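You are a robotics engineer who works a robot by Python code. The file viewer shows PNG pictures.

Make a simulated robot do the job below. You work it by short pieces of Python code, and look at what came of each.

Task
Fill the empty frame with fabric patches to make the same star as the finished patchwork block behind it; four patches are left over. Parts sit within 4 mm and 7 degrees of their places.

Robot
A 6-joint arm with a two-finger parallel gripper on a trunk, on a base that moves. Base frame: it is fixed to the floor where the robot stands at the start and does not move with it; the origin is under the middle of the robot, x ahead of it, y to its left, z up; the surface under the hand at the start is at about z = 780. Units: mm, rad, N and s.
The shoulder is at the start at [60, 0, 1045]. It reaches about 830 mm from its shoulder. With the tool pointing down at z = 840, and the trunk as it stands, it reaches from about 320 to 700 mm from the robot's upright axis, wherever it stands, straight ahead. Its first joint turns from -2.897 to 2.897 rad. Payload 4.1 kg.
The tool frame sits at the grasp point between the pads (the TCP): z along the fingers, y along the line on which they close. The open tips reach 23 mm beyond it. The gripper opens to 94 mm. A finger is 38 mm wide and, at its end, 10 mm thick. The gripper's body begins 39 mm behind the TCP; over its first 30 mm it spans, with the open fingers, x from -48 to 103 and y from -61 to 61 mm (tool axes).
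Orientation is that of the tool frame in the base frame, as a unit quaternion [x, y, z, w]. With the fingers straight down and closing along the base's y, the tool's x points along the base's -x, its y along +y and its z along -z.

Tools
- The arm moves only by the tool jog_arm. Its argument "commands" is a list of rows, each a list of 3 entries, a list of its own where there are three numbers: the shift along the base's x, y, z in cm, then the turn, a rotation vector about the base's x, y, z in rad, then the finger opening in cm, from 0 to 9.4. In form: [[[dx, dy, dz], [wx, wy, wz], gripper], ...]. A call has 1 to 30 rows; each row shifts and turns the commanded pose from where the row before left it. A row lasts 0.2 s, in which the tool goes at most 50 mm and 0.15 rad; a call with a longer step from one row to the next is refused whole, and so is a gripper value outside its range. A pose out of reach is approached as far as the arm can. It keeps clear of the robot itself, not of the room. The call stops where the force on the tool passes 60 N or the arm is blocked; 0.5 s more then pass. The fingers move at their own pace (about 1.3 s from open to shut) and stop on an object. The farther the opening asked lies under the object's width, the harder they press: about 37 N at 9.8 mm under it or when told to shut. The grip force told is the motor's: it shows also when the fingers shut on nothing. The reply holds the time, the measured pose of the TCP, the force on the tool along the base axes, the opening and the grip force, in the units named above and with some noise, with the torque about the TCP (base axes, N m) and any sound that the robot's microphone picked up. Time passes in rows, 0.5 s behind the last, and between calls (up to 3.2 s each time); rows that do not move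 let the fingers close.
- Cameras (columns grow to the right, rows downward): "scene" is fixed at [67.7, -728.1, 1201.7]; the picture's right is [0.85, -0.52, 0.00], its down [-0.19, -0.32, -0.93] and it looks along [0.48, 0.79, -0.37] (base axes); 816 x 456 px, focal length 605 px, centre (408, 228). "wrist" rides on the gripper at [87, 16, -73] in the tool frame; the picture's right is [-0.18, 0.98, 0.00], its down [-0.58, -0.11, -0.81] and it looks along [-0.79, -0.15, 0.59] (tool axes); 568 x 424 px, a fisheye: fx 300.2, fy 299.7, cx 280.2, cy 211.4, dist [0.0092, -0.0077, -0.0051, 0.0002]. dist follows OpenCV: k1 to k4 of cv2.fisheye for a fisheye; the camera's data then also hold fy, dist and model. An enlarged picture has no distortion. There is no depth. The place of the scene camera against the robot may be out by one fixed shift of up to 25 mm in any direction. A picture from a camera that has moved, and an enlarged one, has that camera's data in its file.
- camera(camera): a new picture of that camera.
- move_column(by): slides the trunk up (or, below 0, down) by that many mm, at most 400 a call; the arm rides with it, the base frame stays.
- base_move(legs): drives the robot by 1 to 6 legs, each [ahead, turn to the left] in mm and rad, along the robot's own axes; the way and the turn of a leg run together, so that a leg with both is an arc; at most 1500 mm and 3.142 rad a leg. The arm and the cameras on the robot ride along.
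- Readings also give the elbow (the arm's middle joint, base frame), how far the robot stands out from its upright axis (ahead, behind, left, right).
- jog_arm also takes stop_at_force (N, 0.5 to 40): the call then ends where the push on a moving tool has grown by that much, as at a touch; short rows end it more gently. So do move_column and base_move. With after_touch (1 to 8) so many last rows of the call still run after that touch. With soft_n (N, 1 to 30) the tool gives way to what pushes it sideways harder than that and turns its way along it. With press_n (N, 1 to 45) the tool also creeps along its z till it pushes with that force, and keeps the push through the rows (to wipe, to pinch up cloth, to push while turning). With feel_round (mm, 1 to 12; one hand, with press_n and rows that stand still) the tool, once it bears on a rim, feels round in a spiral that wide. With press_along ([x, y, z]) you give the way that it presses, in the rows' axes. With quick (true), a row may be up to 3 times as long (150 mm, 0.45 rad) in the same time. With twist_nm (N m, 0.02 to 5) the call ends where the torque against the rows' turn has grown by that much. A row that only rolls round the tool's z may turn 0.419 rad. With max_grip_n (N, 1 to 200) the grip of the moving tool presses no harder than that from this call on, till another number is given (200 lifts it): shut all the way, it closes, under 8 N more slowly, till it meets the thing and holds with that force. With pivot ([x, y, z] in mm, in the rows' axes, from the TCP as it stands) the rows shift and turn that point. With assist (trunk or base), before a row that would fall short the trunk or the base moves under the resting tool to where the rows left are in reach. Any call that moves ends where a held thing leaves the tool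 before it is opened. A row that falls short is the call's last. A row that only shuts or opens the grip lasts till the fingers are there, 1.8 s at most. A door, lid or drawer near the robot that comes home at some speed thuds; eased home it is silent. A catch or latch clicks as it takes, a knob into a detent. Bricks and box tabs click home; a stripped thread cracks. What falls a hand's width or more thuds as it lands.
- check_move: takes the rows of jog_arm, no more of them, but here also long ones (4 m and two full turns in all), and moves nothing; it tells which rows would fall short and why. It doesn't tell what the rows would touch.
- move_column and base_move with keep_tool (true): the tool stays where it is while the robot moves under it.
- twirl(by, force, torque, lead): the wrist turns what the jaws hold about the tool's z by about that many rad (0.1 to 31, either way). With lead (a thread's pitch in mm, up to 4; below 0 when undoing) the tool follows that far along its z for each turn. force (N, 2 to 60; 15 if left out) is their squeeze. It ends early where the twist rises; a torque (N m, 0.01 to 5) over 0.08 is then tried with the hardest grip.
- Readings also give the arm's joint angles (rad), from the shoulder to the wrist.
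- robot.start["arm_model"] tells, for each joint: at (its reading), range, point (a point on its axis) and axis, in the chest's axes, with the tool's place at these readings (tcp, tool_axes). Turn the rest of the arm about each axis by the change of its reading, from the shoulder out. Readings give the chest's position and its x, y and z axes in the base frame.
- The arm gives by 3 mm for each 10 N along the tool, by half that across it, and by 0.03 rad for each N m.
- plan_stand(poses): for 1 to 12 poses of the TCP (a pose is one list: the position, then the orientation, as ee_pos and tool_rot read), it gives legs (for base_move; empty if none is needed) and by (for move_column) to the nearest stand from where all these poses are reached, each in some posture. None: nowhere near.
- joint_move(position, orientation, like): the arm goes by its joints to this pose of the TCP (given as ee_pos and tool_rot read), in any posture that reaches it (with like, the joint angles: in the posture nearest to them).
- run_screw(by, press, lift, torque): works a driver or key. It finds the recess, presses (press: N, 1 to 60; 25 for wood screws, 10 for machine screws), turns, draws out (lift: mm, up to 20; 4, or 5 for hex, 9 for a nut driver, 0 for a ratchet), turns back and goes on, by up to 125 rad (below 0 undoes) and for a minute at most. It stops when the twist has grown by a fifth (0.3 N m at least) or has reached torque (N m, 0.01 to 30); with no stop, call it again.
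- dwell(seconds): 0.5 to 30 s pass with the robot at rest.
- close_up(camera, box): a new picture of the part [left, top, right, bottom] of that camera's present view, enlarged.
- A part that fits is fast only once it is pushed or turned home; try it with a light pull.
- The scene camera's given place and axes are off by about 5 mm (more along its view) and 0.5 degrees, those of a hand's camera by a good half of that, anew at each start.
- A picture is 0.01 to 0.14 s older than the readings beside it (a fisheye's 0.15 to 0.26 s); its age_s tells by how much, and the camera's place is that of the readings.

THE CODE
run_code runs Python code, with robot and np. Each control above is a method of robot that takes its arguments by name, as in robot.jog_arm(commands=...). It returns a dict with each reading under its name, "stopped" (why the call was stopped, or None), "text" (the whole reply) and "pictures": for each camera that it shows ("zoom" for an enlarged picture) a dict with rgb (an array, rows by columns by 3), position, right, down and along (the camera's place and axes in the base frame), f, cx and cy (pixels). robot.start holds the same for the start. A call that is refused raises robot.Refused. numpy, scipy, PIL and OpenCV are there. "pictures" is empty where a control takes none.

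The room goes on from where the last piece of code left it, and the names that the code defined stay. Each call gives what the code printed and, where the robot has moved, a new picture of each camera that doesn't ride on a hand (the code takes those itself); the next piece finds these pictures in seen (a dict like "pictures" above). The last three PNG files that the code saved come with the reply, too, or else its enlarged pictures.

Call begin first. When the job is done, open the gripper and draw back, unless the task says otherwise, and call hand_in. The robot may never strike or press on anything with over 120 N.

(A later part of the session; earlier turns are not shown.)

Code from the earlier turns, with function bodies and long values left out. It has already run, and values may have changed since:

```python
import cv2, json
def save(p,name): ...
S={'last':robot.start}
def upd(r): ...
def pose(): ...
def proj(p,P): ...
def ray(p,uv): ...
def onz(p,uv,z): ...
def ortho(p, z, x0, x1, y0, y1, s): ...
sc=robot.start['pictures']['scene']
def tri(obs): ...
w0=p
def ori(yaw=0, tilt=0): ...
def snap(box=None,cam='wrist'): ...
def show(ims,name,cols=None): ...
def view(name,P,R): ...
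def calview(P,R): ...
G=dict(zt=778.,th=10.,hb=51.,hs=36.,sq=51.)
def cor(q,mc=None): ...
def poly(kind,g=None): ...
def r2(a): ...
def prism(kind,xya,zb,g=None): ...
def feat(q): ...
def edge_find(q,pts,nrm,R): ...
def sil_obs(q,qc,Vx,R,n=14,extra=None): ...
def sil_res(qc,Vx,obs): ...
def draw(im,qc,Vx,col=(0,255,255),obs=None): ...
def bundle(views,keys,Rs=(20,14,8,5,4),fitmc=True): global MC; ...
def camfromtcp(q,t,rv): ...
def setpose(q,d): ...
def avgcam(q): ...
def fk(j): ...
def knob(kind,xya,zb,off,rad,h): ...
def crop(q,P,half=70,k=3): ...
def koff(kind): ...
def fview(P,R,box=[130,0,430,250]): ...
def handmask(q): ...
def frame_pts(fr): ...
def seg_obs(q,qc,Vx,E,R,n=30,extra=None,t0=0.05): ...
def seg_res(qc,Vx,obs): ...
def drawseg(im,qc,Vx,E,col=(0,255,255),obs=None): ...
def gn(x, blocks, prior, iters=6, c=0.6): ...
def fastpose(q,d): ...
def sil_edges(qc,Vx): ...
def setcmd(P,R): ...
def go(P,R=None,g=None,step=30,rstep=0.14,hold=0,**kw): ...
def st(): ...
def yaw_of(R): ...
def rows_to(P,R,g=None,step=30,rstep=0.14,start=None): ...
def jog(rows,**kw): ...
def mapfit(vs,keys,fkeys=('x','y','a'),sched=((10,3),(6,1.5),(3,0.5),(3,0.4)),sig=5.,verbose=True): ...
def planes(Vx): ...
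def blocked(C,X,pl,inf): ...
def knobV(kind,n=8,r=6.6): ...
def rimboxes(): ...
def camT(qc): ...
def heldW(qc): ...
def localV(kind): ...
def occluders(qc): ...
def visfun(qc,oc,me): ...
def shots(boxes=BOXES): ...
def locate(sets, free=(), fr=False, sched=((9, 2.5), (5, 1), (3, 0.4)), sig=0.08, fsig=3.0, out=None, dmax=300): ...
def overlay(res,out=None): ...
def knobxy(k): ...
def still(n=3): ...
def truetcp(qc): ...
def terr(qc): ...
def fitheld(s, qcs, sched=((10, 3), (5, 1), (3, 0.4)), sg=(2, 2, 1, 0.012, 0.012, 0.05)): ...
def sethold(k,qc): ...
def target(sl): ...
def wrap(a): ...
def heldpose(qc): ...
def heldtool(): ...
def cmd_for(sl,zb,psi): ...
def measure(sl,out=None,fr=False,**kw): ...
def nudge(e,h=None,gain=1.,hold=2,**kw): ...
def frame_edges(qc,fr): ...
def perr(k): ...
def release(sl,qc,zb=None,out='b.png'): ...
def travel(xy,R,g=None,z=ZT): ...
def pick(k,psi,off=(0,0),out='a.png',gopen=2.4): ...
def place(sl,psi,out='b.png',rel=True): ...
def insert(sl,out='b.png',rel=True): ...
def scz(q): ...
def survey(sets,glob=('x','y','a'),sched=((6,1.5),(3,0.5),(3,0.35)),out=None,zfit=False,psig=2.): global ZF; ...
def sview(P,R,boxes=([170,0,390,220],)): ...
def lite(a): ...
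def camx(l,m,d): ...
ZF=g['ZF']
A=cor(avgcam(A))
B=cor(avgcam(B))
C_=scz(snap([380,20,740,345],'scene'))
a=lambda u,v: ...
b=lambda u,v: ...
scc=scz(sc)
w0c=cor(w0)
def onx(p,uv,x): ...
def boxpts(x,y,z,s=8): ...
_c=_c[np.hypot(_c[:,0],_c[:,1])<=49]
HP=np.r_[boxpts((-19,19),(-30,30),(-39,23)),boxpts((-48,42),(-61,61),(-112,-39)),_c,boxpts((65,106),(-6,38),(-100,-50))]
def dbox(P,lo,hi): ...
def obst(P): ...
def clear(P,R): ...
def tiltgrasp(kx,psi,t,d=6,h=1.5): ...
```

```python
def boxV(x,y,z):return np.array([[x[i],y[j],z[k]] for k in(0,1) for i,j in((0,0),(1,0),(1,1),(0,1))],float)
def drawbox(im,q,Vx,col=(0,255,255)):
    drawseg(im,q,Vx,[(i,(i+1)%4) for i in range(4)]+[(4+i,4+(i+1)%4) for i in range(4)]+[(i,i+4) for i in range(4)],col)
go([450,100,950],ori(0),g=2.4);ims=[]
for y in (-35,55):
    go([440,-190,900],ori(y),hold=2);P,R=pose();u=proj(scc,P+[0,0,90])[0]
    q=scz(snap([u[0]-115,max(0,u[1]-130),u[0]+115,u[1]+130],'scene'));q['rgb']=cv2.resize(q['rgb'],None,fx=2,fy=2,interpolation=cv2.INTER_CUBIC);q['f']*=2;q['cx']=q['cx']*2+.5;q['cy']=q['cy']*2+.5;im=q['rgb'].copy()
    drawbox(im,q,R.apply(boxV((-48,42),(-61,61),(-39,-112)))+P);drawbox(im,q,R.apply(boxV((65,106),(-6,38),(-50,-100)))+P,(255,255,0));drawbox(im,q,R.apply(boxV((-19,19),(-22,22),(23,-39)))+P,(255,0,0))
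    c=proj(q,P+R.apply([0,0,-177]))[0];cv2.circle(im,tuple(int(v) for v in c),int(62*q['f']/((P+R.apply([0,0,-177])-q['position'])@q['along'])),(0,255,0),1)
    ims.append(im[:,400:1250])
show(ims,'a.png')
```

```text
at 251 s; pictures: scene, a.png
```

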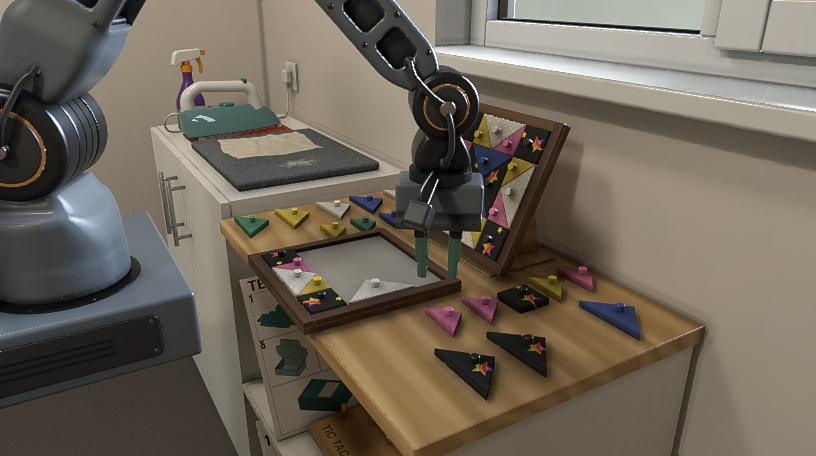

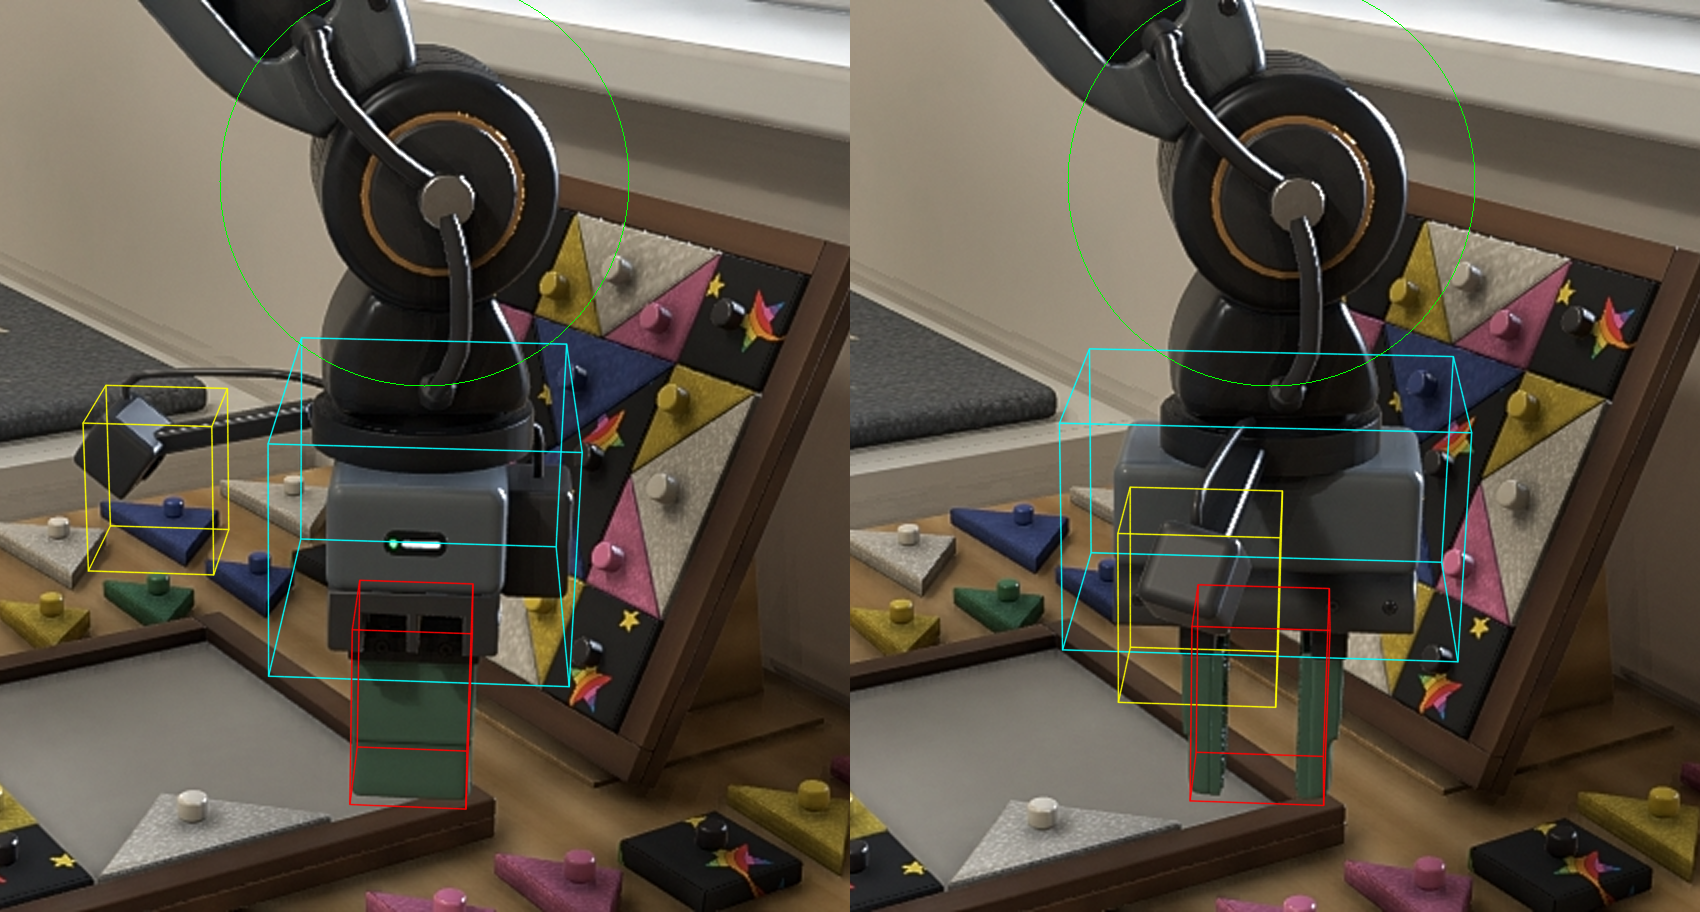

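```python
_c=boxpts((-38,38),(-38,38),(-150,-95),6);_c=_c[np.hypot(_c[:,0],_c[:,1])<=39]
HP=np.r_[boxpts((-20,20),(-31,31),(-39,23)),boxpts((-29,29),(-49,49),(-100,-39)),boxpts((-49,-27),(-30,30),(-100,-45)),_c,boxpts((68,110),(-6,38),(-105,-58))]
for k in ['Q2','Y1','P4','Q4','Y4']:
    kx=knobxy(k);sgn=1 if kx[1]<0 else -1;print(k,np.round(kx))
    for t in ((0,20,27) if kx[0]<700 else (24,28,32,36)):
        row=[]
        for psi in (0,10,20,35,50,70,90):
            P,R=tiltgrasp(kx,psi*sgn,t) if t else (np.r_[kx,817],ori(psi*sgn))
            c0,L=clear(P,R);c1,_=clear(P+[0,0,20],R);row.append(f"{psi*sgn}:{np.minimum(c0,c1).astype(int).tolist()}L{L}")
        print('  ',t,' '.join(row))
go([440,-150,900],ori(0))
pick('P2',-70);place('Pright',65)
```

```text
Q2 [ 601. -168.]
   0 0:[15, 60, 102]L569 10:[19, 60, 102]L569 20:[18, 60, 102]L569 35:[19, 60, 102]L569 50:[24, 60, 102]L569 70:[23, 60, 102]L569 90:[16, 60, 102]L569
   20 0:[27, 116, 129]L516 10:[26, 115, 125]L520 20:[22, 113, 121]L526 35:[21, 106, 118]L537 50:[26, 96, 115]L550 70:[33, 80, 112]L569 90:[31, 62, 102]L588
   27 0:[31, 140, 135]L495 10:[26, 139, 130]L501 20:[23, 136, 126]L509 35:[23, 126, 123]L525 50:[29, 113, 121]L544 70:[35, 90, 115]L572 90:[33, 65, 102]L598
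Y1 [ 660. -163.]
   0 0:[5, 6, 43]L624 10:[3, 6, 43]L624 20:[1, 6, 43]L624 35:[0, 6, 43]L624 50:[0, 6, 43]L624 70:[0, 6, 43]L624 90:[5, 6, 43]L624
   20 0:[8, 59, 70]L570 10:[5, 58, 65]L574 20:[4, 56, 62]L579 35:[6, 50, 59]L590 50:[11, 41, 56]L603 70:[15, 25, 52]L622 90:[22, 9, 43]L642
   27 0:[8, 84, 76]L549 10:[7, 82, 71]L555 20:[8, 79, 67]L562 35:[13, 70, 63]L578 50:[15, 57, 61]L596 70:[19, 36, 56]L624 90:[28, 14, 43]L651
P4 [ 721. -163.]
   24 0:[8, 19, 14]L616 10:[10, 18, 9]L621 20:[12, 15, 5]L627 35:[16, 9, 1]L640 50:[19, 0, -2]L656 70:[25, -11, -7]L680 90:[28, -15, -18]L704
   28 0:[8, 32, 15]L604 10:[11, 31, 10]L610 20:[14, 28, 6]L617 35:[17, 20, 2]L633 50:[21, 10, 1]L652 70:[28, -5, -5]L680 90:[34, -10, -18]L709
   32 0:[8, 46, 16]L593 10:[11, 45, 11]L599 20:[15, 41, 7]L608 35:[19, 32, 4]L626 50:[24, 19, 2]L648 70:[33, 3, -3]L681 90:[41, -4, -18]L714
   36 0:[8, 60, 18]L582 10:[12, 59, 13]L589 20:[16, 55, 9]L599 35:[20, 44, 5]L620 50:[28, 30, 3]L645 70:[38, 10, -1]L682 90:[44, 3, -18]L719
Q4 [661. 193.]
   0 0:[6, 6, 42]L633 -10:[4, 6, 42]L633 -20:[1, 6, 42]L633 -35:[1, 6, 42]L633 -50:[1, 6, 42]L633 -70:[1, 6, 42]L633 -90:[6, 6, 42]L633
   20 0:[8, 59, 70]L580 -10:[6, 58, 65]L584 -20:[5, 56, 62]L590 -35:[7, 49, 59]L601 -50:[12, 40, 55]L614 -70:[15, 25, 52]L634 -90:[23, 9, 42]L653
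   27 0:[8, 83, 76]L559 -10:[8, 82, 71]L565 -20:[8, 79, 67]L574 -35:[13, 70, 63]L590 -50:[15, 57, 61]L609 -70:[20, 36, 55]L636 -90:[29, 14, 42]L663
Y4 [728. 192.]
   24 0:[4, 13, 7]L631 -10:[11, 13, 2]L636 -20:[14, 10, -2]L643 -35:[18, 4, -5]L656 -50:[21, -4, -9]L673 -70:[28, -13, -13]L697 -90:[30, -15, -25]L720
   28 0:[7, 27, 8]L619 -10:[11, 26, 3]L625 -20:[15, 23, -1]L633 -35:[19, 15, -4]L650 -50:[23, 5, -5]L669 -70:[31, -7, -12]L698 -90:[36, -10, -25]L726
   32 0:[7, 41, 10]L608 -10:[12, 39, 5]L615 -20:[16, 36, 1]L624 -35:[21, 27, -3]L643 -50:[25, 15, -4]L666 -70:[35, 0, -10]L699 -90:[42, -4, -25]L731
   36 0:[7, 55, 11]L597 -10:[13, 53, 6]L605 -20:[17, 49, 2]L616 -35:[23, 39, -2]L638 -50:[28, 25, -3]L663 -70:[40, 8, -8]L701 -90:[48, 3, -25]L737
pick P2 [ 476.2 -162.2   -1.9] {'n': 487, 'med': 0.11, 'inl': 0.96, 'd': [[0.55, 0.35, -0.7]], 'sd': [0.12, 0.09, 0.06]} [ 0.9  -1.18 -0.75]
  grip 10.7 22.1 z 816.8 {'n': 410, 'med': 0.11, 'inl': 0.9, 'd': [[0.2, -0.14, 0.07]], 'sd': [0.1, 0.07, 0.05]}
  held {'dx': [0.06, -0.08, -0.02], 'da': [0.21, -0.01, 0.08], 'sd': [0.06, 0.1, 0.12, 0.31, 0.43, 0.15], 'n': 101, 'med': 0.1, 'inl': 0.94} [ 0.38 -0.13 35.62]
  err xy [-0.07 -3.33] h 14.97 yaw -0.38 tilt [0.45 0.13] | n 436 0.15 0.87 [0.79, 0.37, -0.09] [0.09, 0.12, 0.11] F [0.2, 0.8, 0.9]
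  err xy [0.41 0.35] h 13.4 yaw 0.18 tilt [0.38 0.06] | n 424 0.16 0.87 [0.63, 0.69, 0.07] [0.09, 0.11, 0.1] F [0.2, 0.2, -0.5]
  err xy [-0.15 -0.66] h 6.46 yaw 0.17 tilt [0.37 0.02] | n 348 0.21 0.82 [0.48, -0.23, -0.13] [0.12, 0.11, 0.13] F [0.3, -0.1, 0.3]
  err xy [ 0.8  -0.01] h 1.02 yaw 0.27 tilt [ 0.4  -0.04] | n 332 0.21 0.81 [0.15, -0.12, -0.18] [0.1, 0.11, 0.11] F [-0.8, 0.1, 0.1]
  err xy [ 0.68 -0.54] h 2.16 yaw -0.28 tilt [0.41 0.05] | n 329 0.22 0.83 [0.13, 0.49, -0.24] [0.1, 0.11, 0.12] F [1.0, 0.1, -0.8]
  err xy [0.07 0.16] h 0.88 yaw -0.2 tilt [ 0.42 -0.01] | n 316 0.23 0.81 [0.36, -0.23, 0.31] [0.12, 0.12, 0.13] F [-0.4, 0.5, 0.9]
  placed P2 Pright [ 0.53  0.14 -1.62] {'n': 651, 'med': 0.21, 'inl': 0.87, 'd': [[0.32, 0.25, -0.09]], 'sd': [0.11, 0.09, 0.11]}
at 275 s; pictures: scene, a.png, b.png, c.png
```

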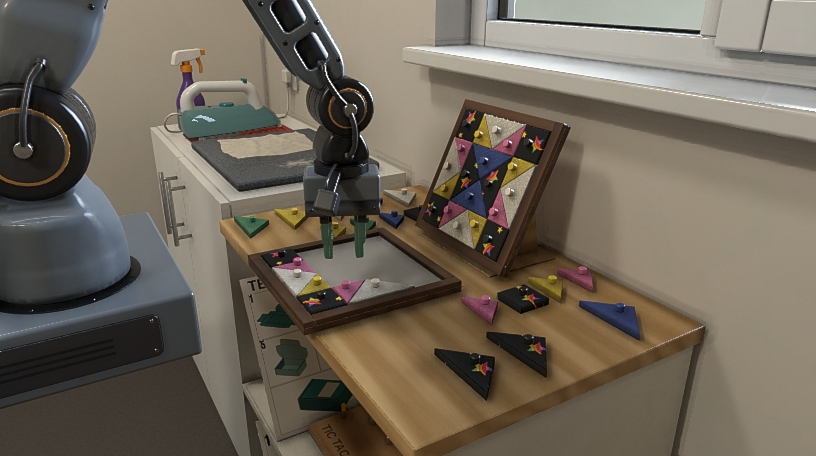

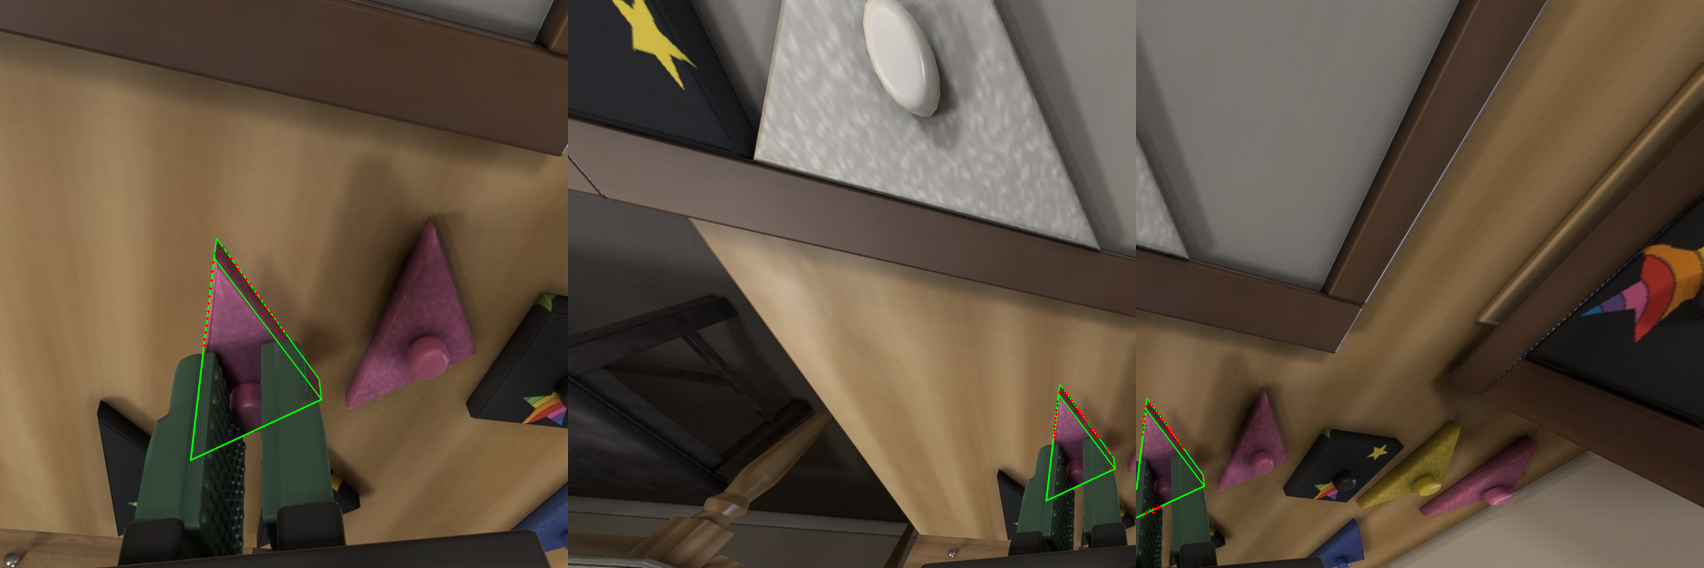

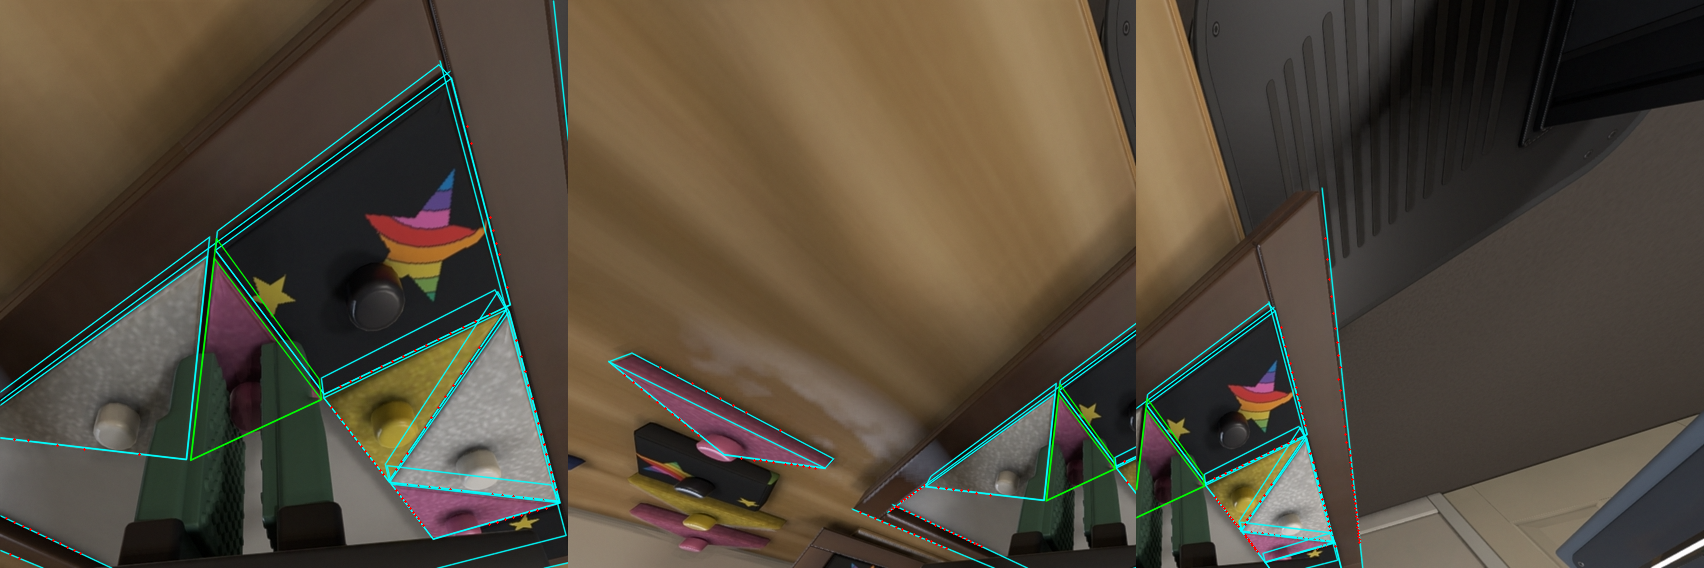

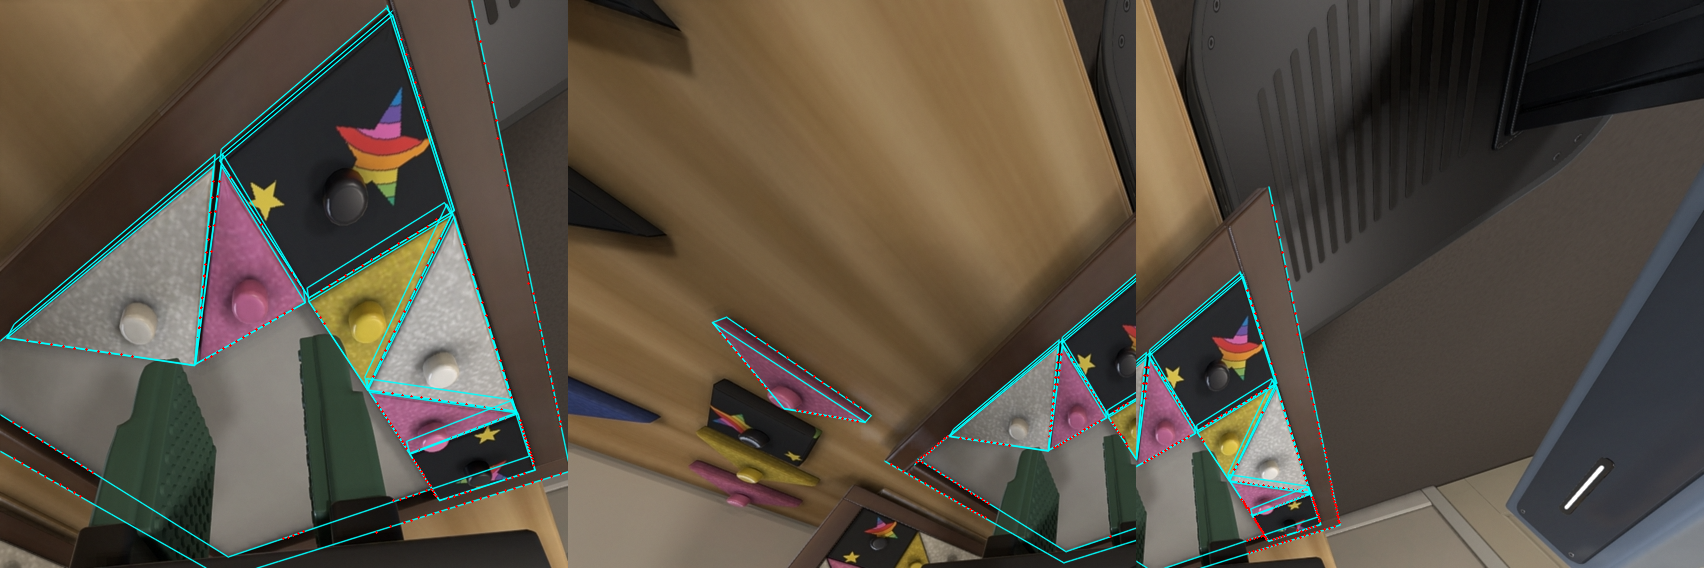

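```python
pick('Q2',70);place('Qfar',70)
pick('Y3',0);place('Yright',45)
```

```text
pick Q2 [ 601.  -167.8    1. ] {'n': 395, 'med': 0.15, 'inl': 0.92, 'd': [[0.65, 0.17, 0.2]], 'sd': [0.16, 0.17, 0.12]} [ 1.32 -3.49  1.14]
  grip 10.9 22.6 z 817.6 {'n': 339, 'med': 0.12, 'inl': 0.91, 'd': [[0.25, -0.48, -0.33]], 'sd': [0.17, 0.15, 0.12]}
  held {'dx': [0.05, 0.05, 0.01], 'da': [0.2, 0.2, 0.0], 'sd': [0.04, 0.07, 0.08, 0.18, 0.2, 0.09], 'n': 177, 'med': 0.13, 'inl': 0.96} [-0.51 -0.08 35.39]
  err xy [ 0.54 -4.02] h 14.52 yaw -0.15 tilt [ 0.31 -0.2 ] | n 322 0.25 0.89 [0.9, -0.36, -0.24] [0.13, 0.11, 0.08] F [-0.6, 0.1, 0.9]
Traceback (most recent call last):
  File "code39", line 2, in <module>
    pick('Q2',70);place('Qfar',70)
                  ~~~~~^^^^^^^^^^^
  File "code28", line 28, in place
    return insert(sl,out,rel)
  File "code28", line 31, in insert
    assert info['inl']>0.6 and np.abs(e[:2]).max()<4 and max(map(abs,info['d'][0]))<3
           ^^^^^^^^^^^^^^^^^^^^^^^^^^^^^^^^^^^^^^^^^^^^^^^^^^^^^^^^^^^^^^^^^^^^^^^^^^
AssertionError
at 289 s; pictures: scene, a.png, b.png
```

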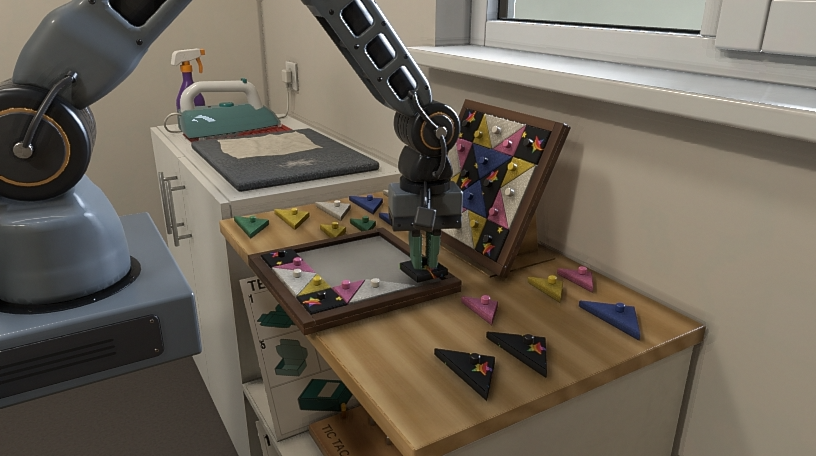

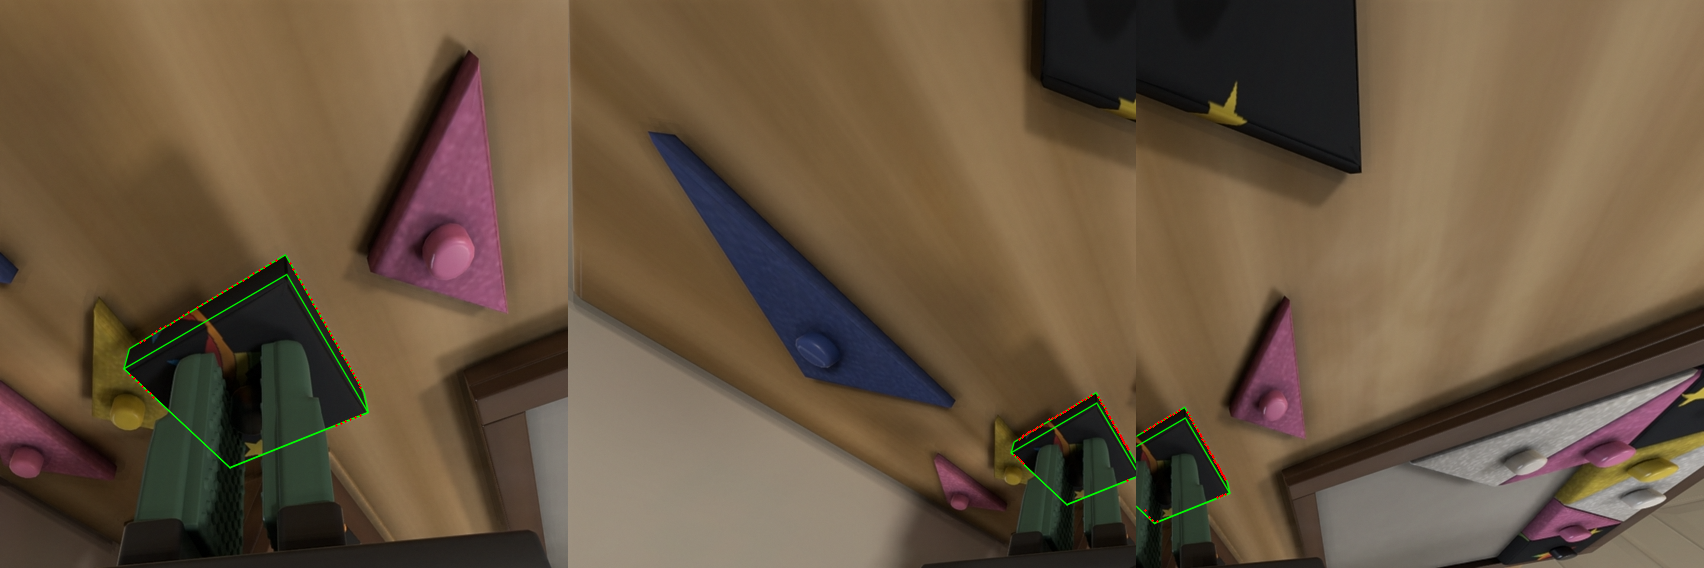

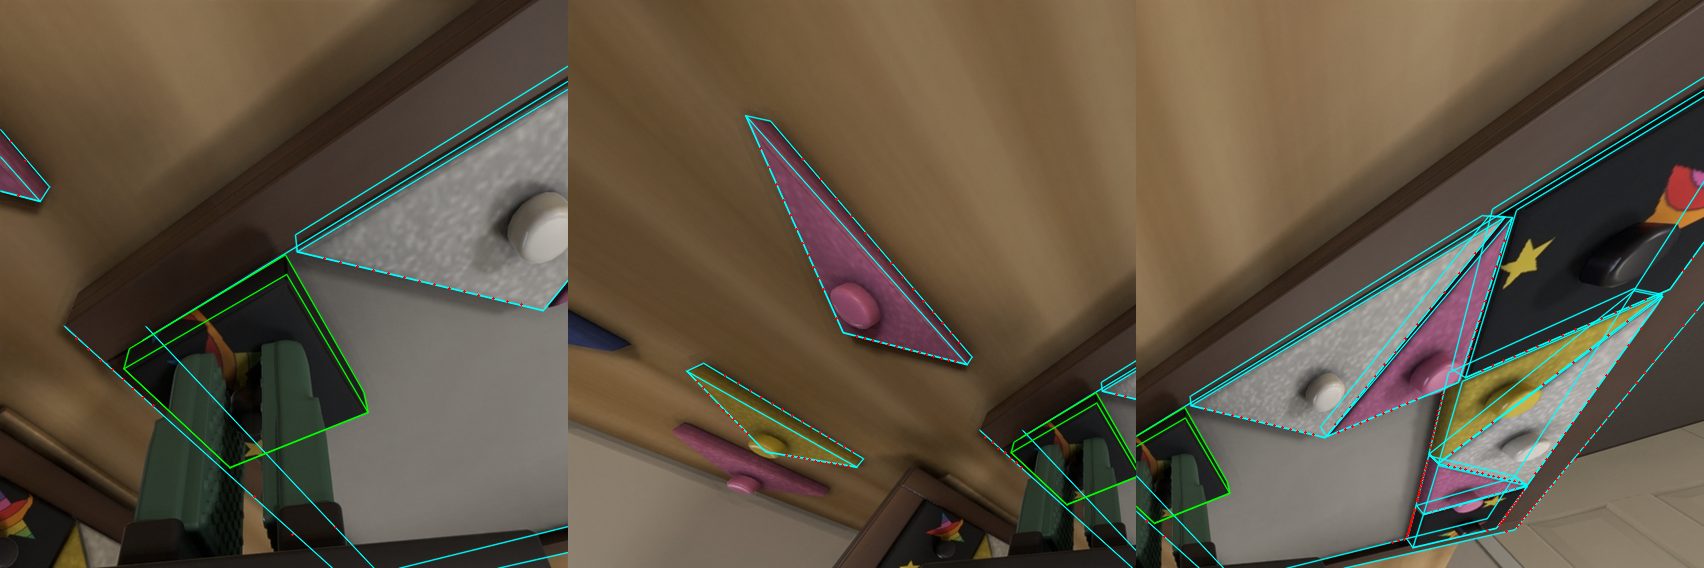

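```python
def rebias(qc,gain=0.6):
    e=terr(qc)[0];P,R=S['cmd'];setcmd(P+gain*e,R)
print(terr(S['res'][0][0]));rebias(S['res'][0][0],0.8)
P,R=cmd_for('Qfar',ZF+15,70);go(P,R,step=3,hold=2)
res=insert('Qfar');print(terr(res[0][0]))
pick('Y3',0);res=place('Yright',45);print(terr(res[0][0]))
```

```text
(array([ 0.77, -4.08, -0.48]), array([ 0.1 ,  0.36, -0.15]))
  err xy [0.25 0.29] h 15.28 yaw -0.12 tilt [ 0.22 -0.18] | n 350 0.26 0.86 [0.95, -0.46, -1.05] [0.13, 0.07, 0.07] F [0.3, 0.3, -0.8]
  err xy [0.46 0.04] h 6.97 yaw -0.15 tilt [ 0.32 -0.16] | n 299 0.25 0.87 [0.57, -0.24, -0.83] [0.13, 0.1, 0.07] F [0.1, 0.7, 0.0]
  err xy [-0.36  0.59] h 1.66 yaw -0.16 tilt [ 0.31 -0.19] | n 290 0.26 0.84 [0.28, -0.29, -0.33] [0.13, 0.1, 0.07] F [-0.3, -0.4, 0.3]
  err xy [0.42 0.09] h 0.47 yaw -0.14 tilt [ 0.31 -0.19] | n 291 0.29 0.85 [0.64, -0.64, -0.22] [0.13, 0.1, 0.07] F [0.2, 0.8, -0.6]
  err xy [0.48 0.11] h 0.6 yaw -0.14 tilt [ 0.3  -0.18] | n 285 0.27 0.85 [0.67, -0.66, -0.19] [0.13, 0.11, 0.07] F [-0.7, -0.1, -0.3]
  err xy [ 0.23 -0.42] h 0.5 yaw -0.06 tilt [ 0.3  -0.25] | n 290 0.26 0.82 [0.28, -0.17, -0.54] [0.13, 0.11, 0.07] F [1.2, 0.8, -0.9]
  err xy [ 0.16 -0.42] h 0.49 yaw -0.07 tilt [ 0.31 -0.25] | n 291 0.24 0.84 [0.21, -0.17, -0.6] [0.13, 0.1, 0.07] F [1.4, 1.1, -0.1]
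  placed Q2 Qfar [-0.14 -0.6   0.15] {'n': 687, 'med': 0.15, 'inl': 0.93, 'd': [[0.0, -0.34, -0.59]], 'sd': [0.12, 0.09, 0.06]}
(array([ 1.11,  0.08, -0.49]), array([ 0.13,  0.31, -0.03]))
pick Y3 [475.9 193.3  -1.2] {'n': 475, 'med': 0.09, 'inl': 0.95, 'd': [[-0.07, 0.47, 0.02]], 'sd': [0.15, 0.09, 0.09]} [-0.01  1.73  1.29]
  grip 10.6 22.6 z 816.2 {'n': 350, 'med': 0.14, 'inl': 0.91, 'd': [[0.2, 0.47, -0.02]], 'sd': [0.18, 0.08, 0.08]}
  held {'dx': [-0.1, -0.52, 0.12], 'da': [-0.35, 0.6, -0.34], 'sd': [0.08, 0.08, 0.11, 0.43, 0.36, 0.3], 'n': 95, 'med': 0.16, 'inl': 0.98} [ 1.05 -0.26 34.99]
  err xy [-0.28  0.8 ] h 14.78 yaw -0.24 tilt [0.25 0.57] | n 496 0.22 0.89 [0.11, -0.13, 0.26] [0.09, 0.04, 0.05] F [-0.5, -0.1, -0.8]
  err xy [ 0.1  -0.66] h 14.66 yaw -0.25 tilt [0.2  0.54] | n 494 0.21 0.87 [0.29, -0.28, 0.02] [0.09, 0.04, 0.05] F [-0.6, 0.3, 0.2]
  err xy [ 0.15 -0.54] h 12.59 yaw 0.23 tilt [0.17 0.57] | n 484 0.21 0.87 [0.56, -0.66, 0.1] [0.09, 0.04, 0.05] F [-0.4, -0.7, 0.3]
  err xy [0.52 0.47] h 14.63 yaw 0.26 tilt [0.19 0.58] | n 495 0.21 0.88 [-0.32, 0.64, 0.23] [0.09, 0.04, 0.05] F [-1.1, 0.5, 0.1]
  err xy [ 0.24 -0.19] h 14.46 yaw -0.24 tilt [0.21 0.57] | n 490 0.21 0.89 [0.36, -0.36, 0.4] [0.09, 0.04, 0.05] F [-0.9, -0.4, 0.1]
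  err xy [0.64 0.16] h 5.88 yaw -0.23 tilt [0.17 0.56] | n 411 0.26 0.85 [0.43, -0.25, -0.82] [0.1, 0.05, 0.06] F [-0.4, -0.5, -0.4]
  err xy [-0.21 -0.66] h 2.17 yaw -0.24 tilt [0.17 0.52] | n 392 0.26 0.85 [0.48, -0.23, 0.48] [0.1, 0.04, 0.06] F [-0.3, -0.3, 0.2]
  err xy [ 0.2  -0.06] h 0.39 yaw 0.26 tilt [0.16 0.55] | n 380 0.26 0.85 [0.7, 0.12, 0.29] [0.1, 0.05, 0.07] F [0.2, 0.3, 0.2]
  placed Y3 Yright [ 0.18 -0.08  0.5 ] {'n': 772, 'med': 0.19, 'inl': 0.91, 'd': [[0.53, 0.52, -0.55]], 'sd': [0.1, 0.06, 0.06]}
(array([-0.2 , -0.85,  0.23]), array([ 0.19, -0.01, -0.19]))
at 321 s; pictures: scene, a.png, b.png, c.png
```

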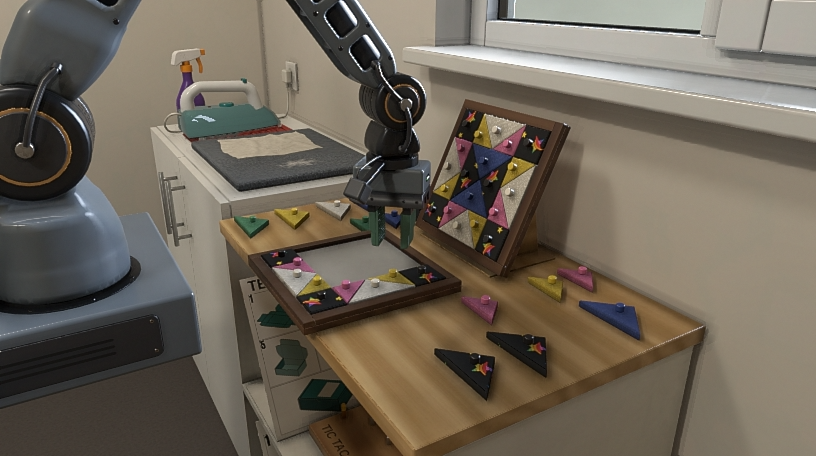

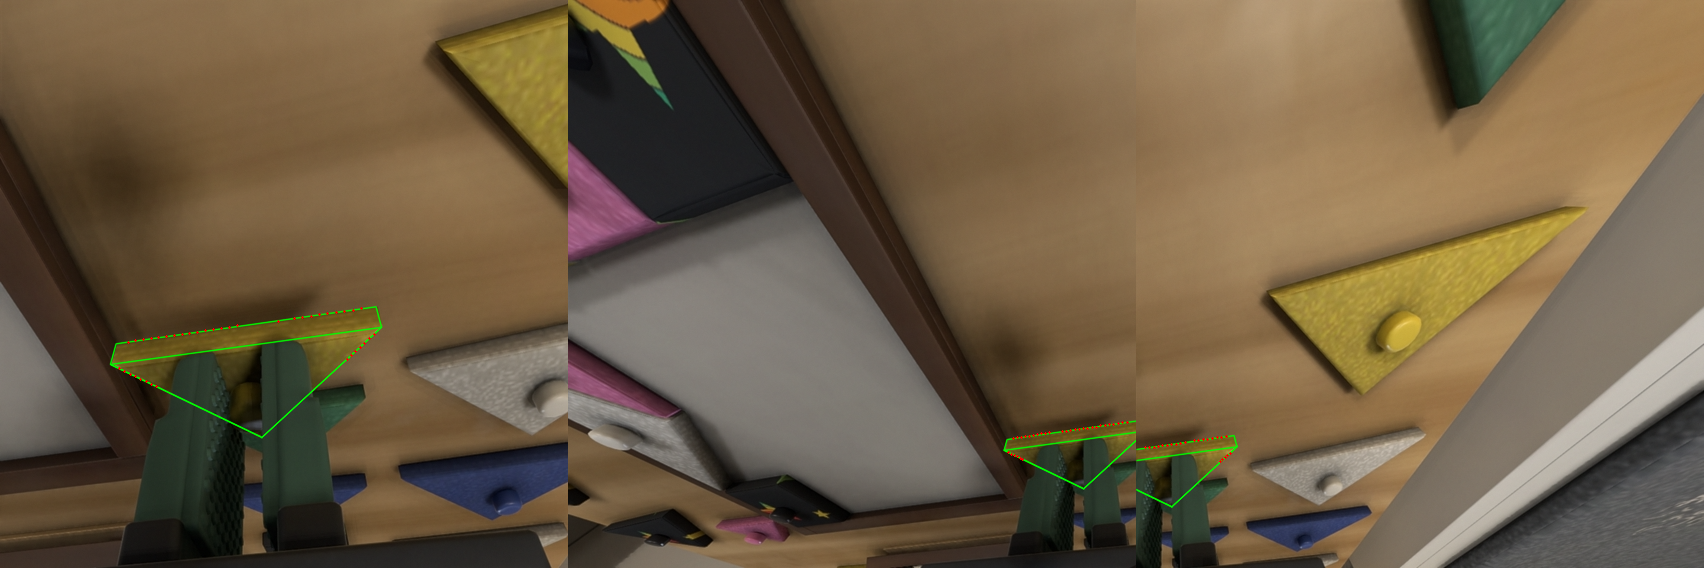

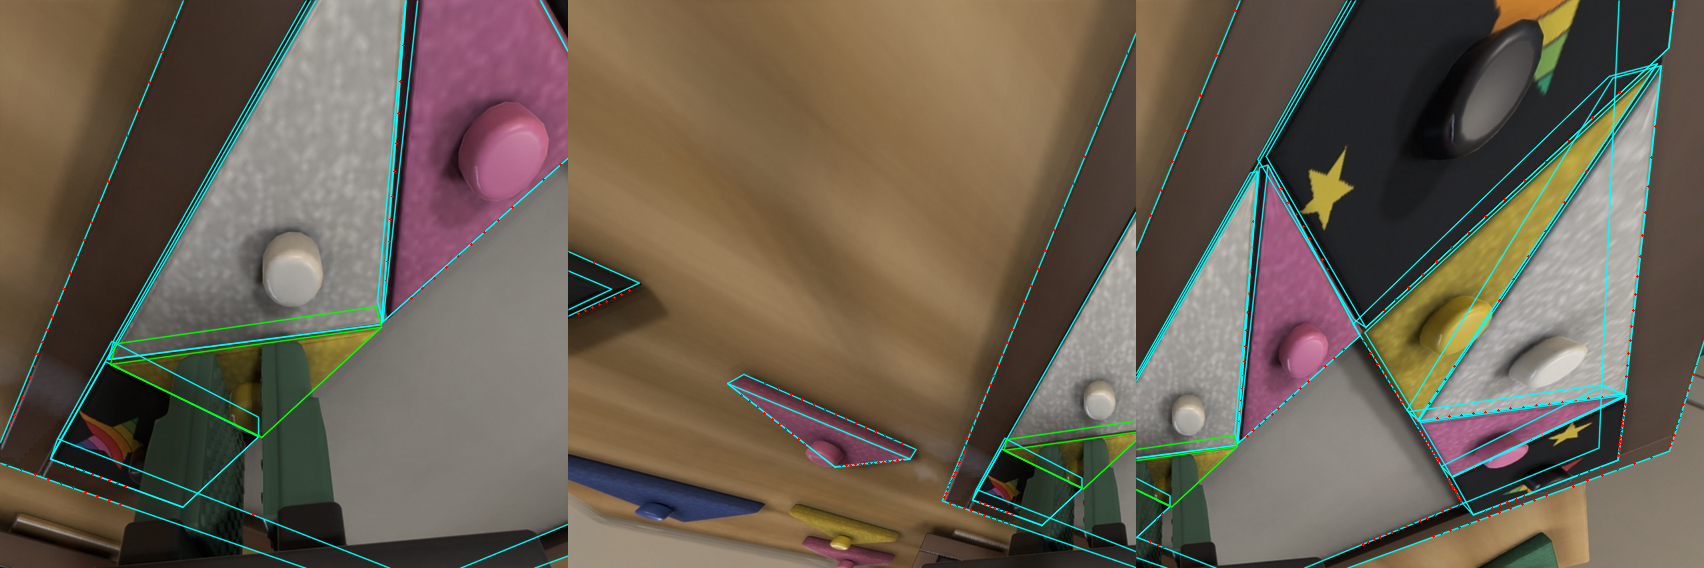

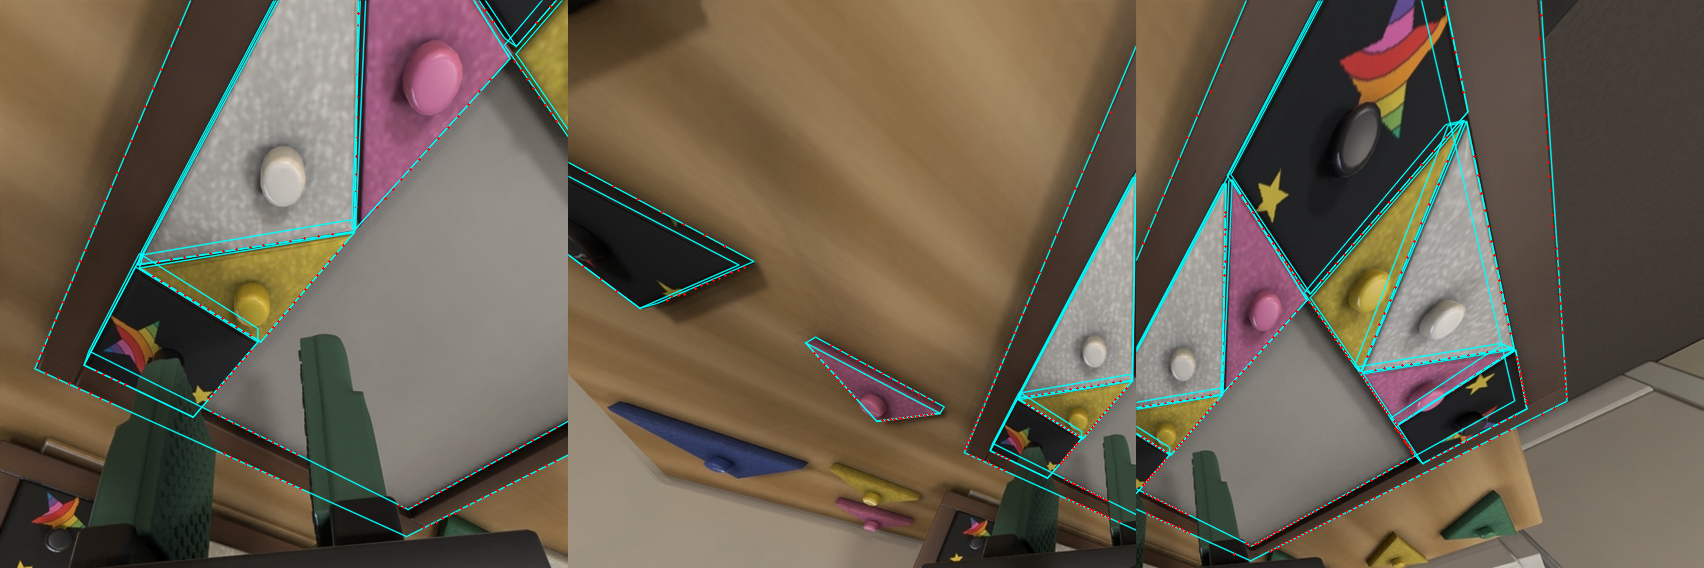

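```python
print('cabinet',tri([(scc,[408,178]),(w0c,[483,182])]),'pad',tri([(scc,[379,163]),(w0c,[507,172])]))
pick('W3',90);res=place('Wfar',-90);rebias(res[0][0],0.5)
pick('P3',70);res=place('Pfar',-65);rebias(res[0][0],0.5)
```

```text
cabinet (array([777.13129866, 433.21976373, 778.82436721]), [np.float64(1.8), np.float64(1.8)]) pad (array([708.92314376, 453.44705208, 817.02208474]), [np.float64(1.9), np.float64(1.9)])
pick W3 [527.1 298.4   4.7] {'n': 319, 'med': 0.13, 'inl': 0.96, 'd': [[0.58, 0.3, -0.46]], 'sd': [0.2, 0.19, 0.12]} [ 0.35 -0.36 -2.73]
  grip 11.0 23.0 z 817.6 {'n': 287, 'med': 0.1, 'inl': 0.95, 'd': [[0.81, 0.23, -0.63]], 'sd': [0.19, 0.18, 0.1]}
  held {'dx': [-0.11, -0.45, 0.05], 'da': [0.12, 0.16, -0.11], 'sd': [0.02, 0.07, 0.11, 0.22, 0.33, 0.04], 'n': 165, 'med': 0.13, 'inl': 0.98} [ 0.15  0.05 35.52]
  err xy [-0.54  0.53] h 14.58 yaw -0.23 tilt [-0.6   0.38] | n 456 0.52 0.65 [-1.22, -0.5, 0.28] [0.07, 0.1, 0.11] F [0.0, 0.0, 0.4]
  err xy [0.04 0.46] h 14.65 yaw -0.23 tilt [-0.61  0.36] | n 451 0.51 0.64 [-0.61, -0.61, 0.28] [0.07, 0.1, 0.11] F [-0.4, 0.5, 0.5]
  err xy [0.52 0.08] h 7.03 yaw -0.24 tilt [-0.67  0.43] | n 380 0.37 0.69 [0.51, -0.11, 0.31] [0.07, 0.1, 0.12] F [-0.5, 0.7, 0.1]
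  err xy [-0.    0.15] h 0.84 yaw 0.24 tilt [-0.2   0.21] | n 356 0.36 0.67 [-0.1, -0.3, 0.47] [0.07, 0.1, 0.12] F [-0.9, 0.2, 0.0]
  placed W3 Wfar [ 0.57 -0.74  0.31] {'n': 729, 'med': 0.31, 'inl': 0.81, 'd': [[0.24, 0.15, 0.33]], 'sd': [0.08, 0.1, 0.1]}
pick P3 [ 537.1 -162.8   -2.2] {'n': 423, 'med': 0.18, 'inl': 0.91, 'd': [[0.56, -0.22, -0.45]], 'sd': [0.15, 0.15, 0.09]} [-0.07 -0.61 -0.82]
  grip 10.5 22.4 z 816.5 {'n': 227, 'med': 0.19, 'inl': 0.83, 'd': [[0.25, 0.01, -0.46]], 'sd': [0.18, 0.19, 0.12]}
  held {'dx': [-0.06, 0.1, 0.03], 'da': [0.15, -0.05, 0.26], 'sd': [0.05, 0.09, 0.12, 0.26, 0.41, 0.1], 'n': 112, 'med': 0.08, 'inl': 0.96} [-0.96  0.01 34.49]
  err xy [-0.77 -1.06] h 13.72 yaw -0.43 tilt [0.19 0.03] | n 417 0.27 0.78 [0.36, -0.05, 0.28] [0.1, 0.09, 0.06] F [0.0, 0.6, 0.1]
  err xy [-0.1  -0.44] h 13.44 yaw -0.0 tilt [0.27 0.01] | n 424 0.27 0.83 [0.7, -0.32, 0.26] [0.1, 0.09, 0.06] F [0.4, 0.1, -0.4]
  err xy [-0.36 -0.45] h 8.12 yaw -0.01 tilt [ 0.24 -0.01] | n 377 0.27 0.81 [0.41, -0.94, 0.15] [0.11, 0.09, 0.06] F [-0.4, -0.1, -1.0]
  err xy [0.06 0.04] h 0.76 yaw 0.01 tilt [ 0.19 -0.02] | n 371 0.29 0.78 [0.75, -0.58, -0.81] [0.11, 0.08, 0.06] F [-0.2, -0.1, -0.1]
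  placed P3 Pfar [-0.11 -0.09 -0.12] {'n': 580, 'med': 0.17, 'inl': 0.85, 'd': [[0.27, -0.39, 0.55]], 'sd': [0.12, 0.11, 0.07]}
at 366 s; pictures: scene, a.png, b.png, c.png
```

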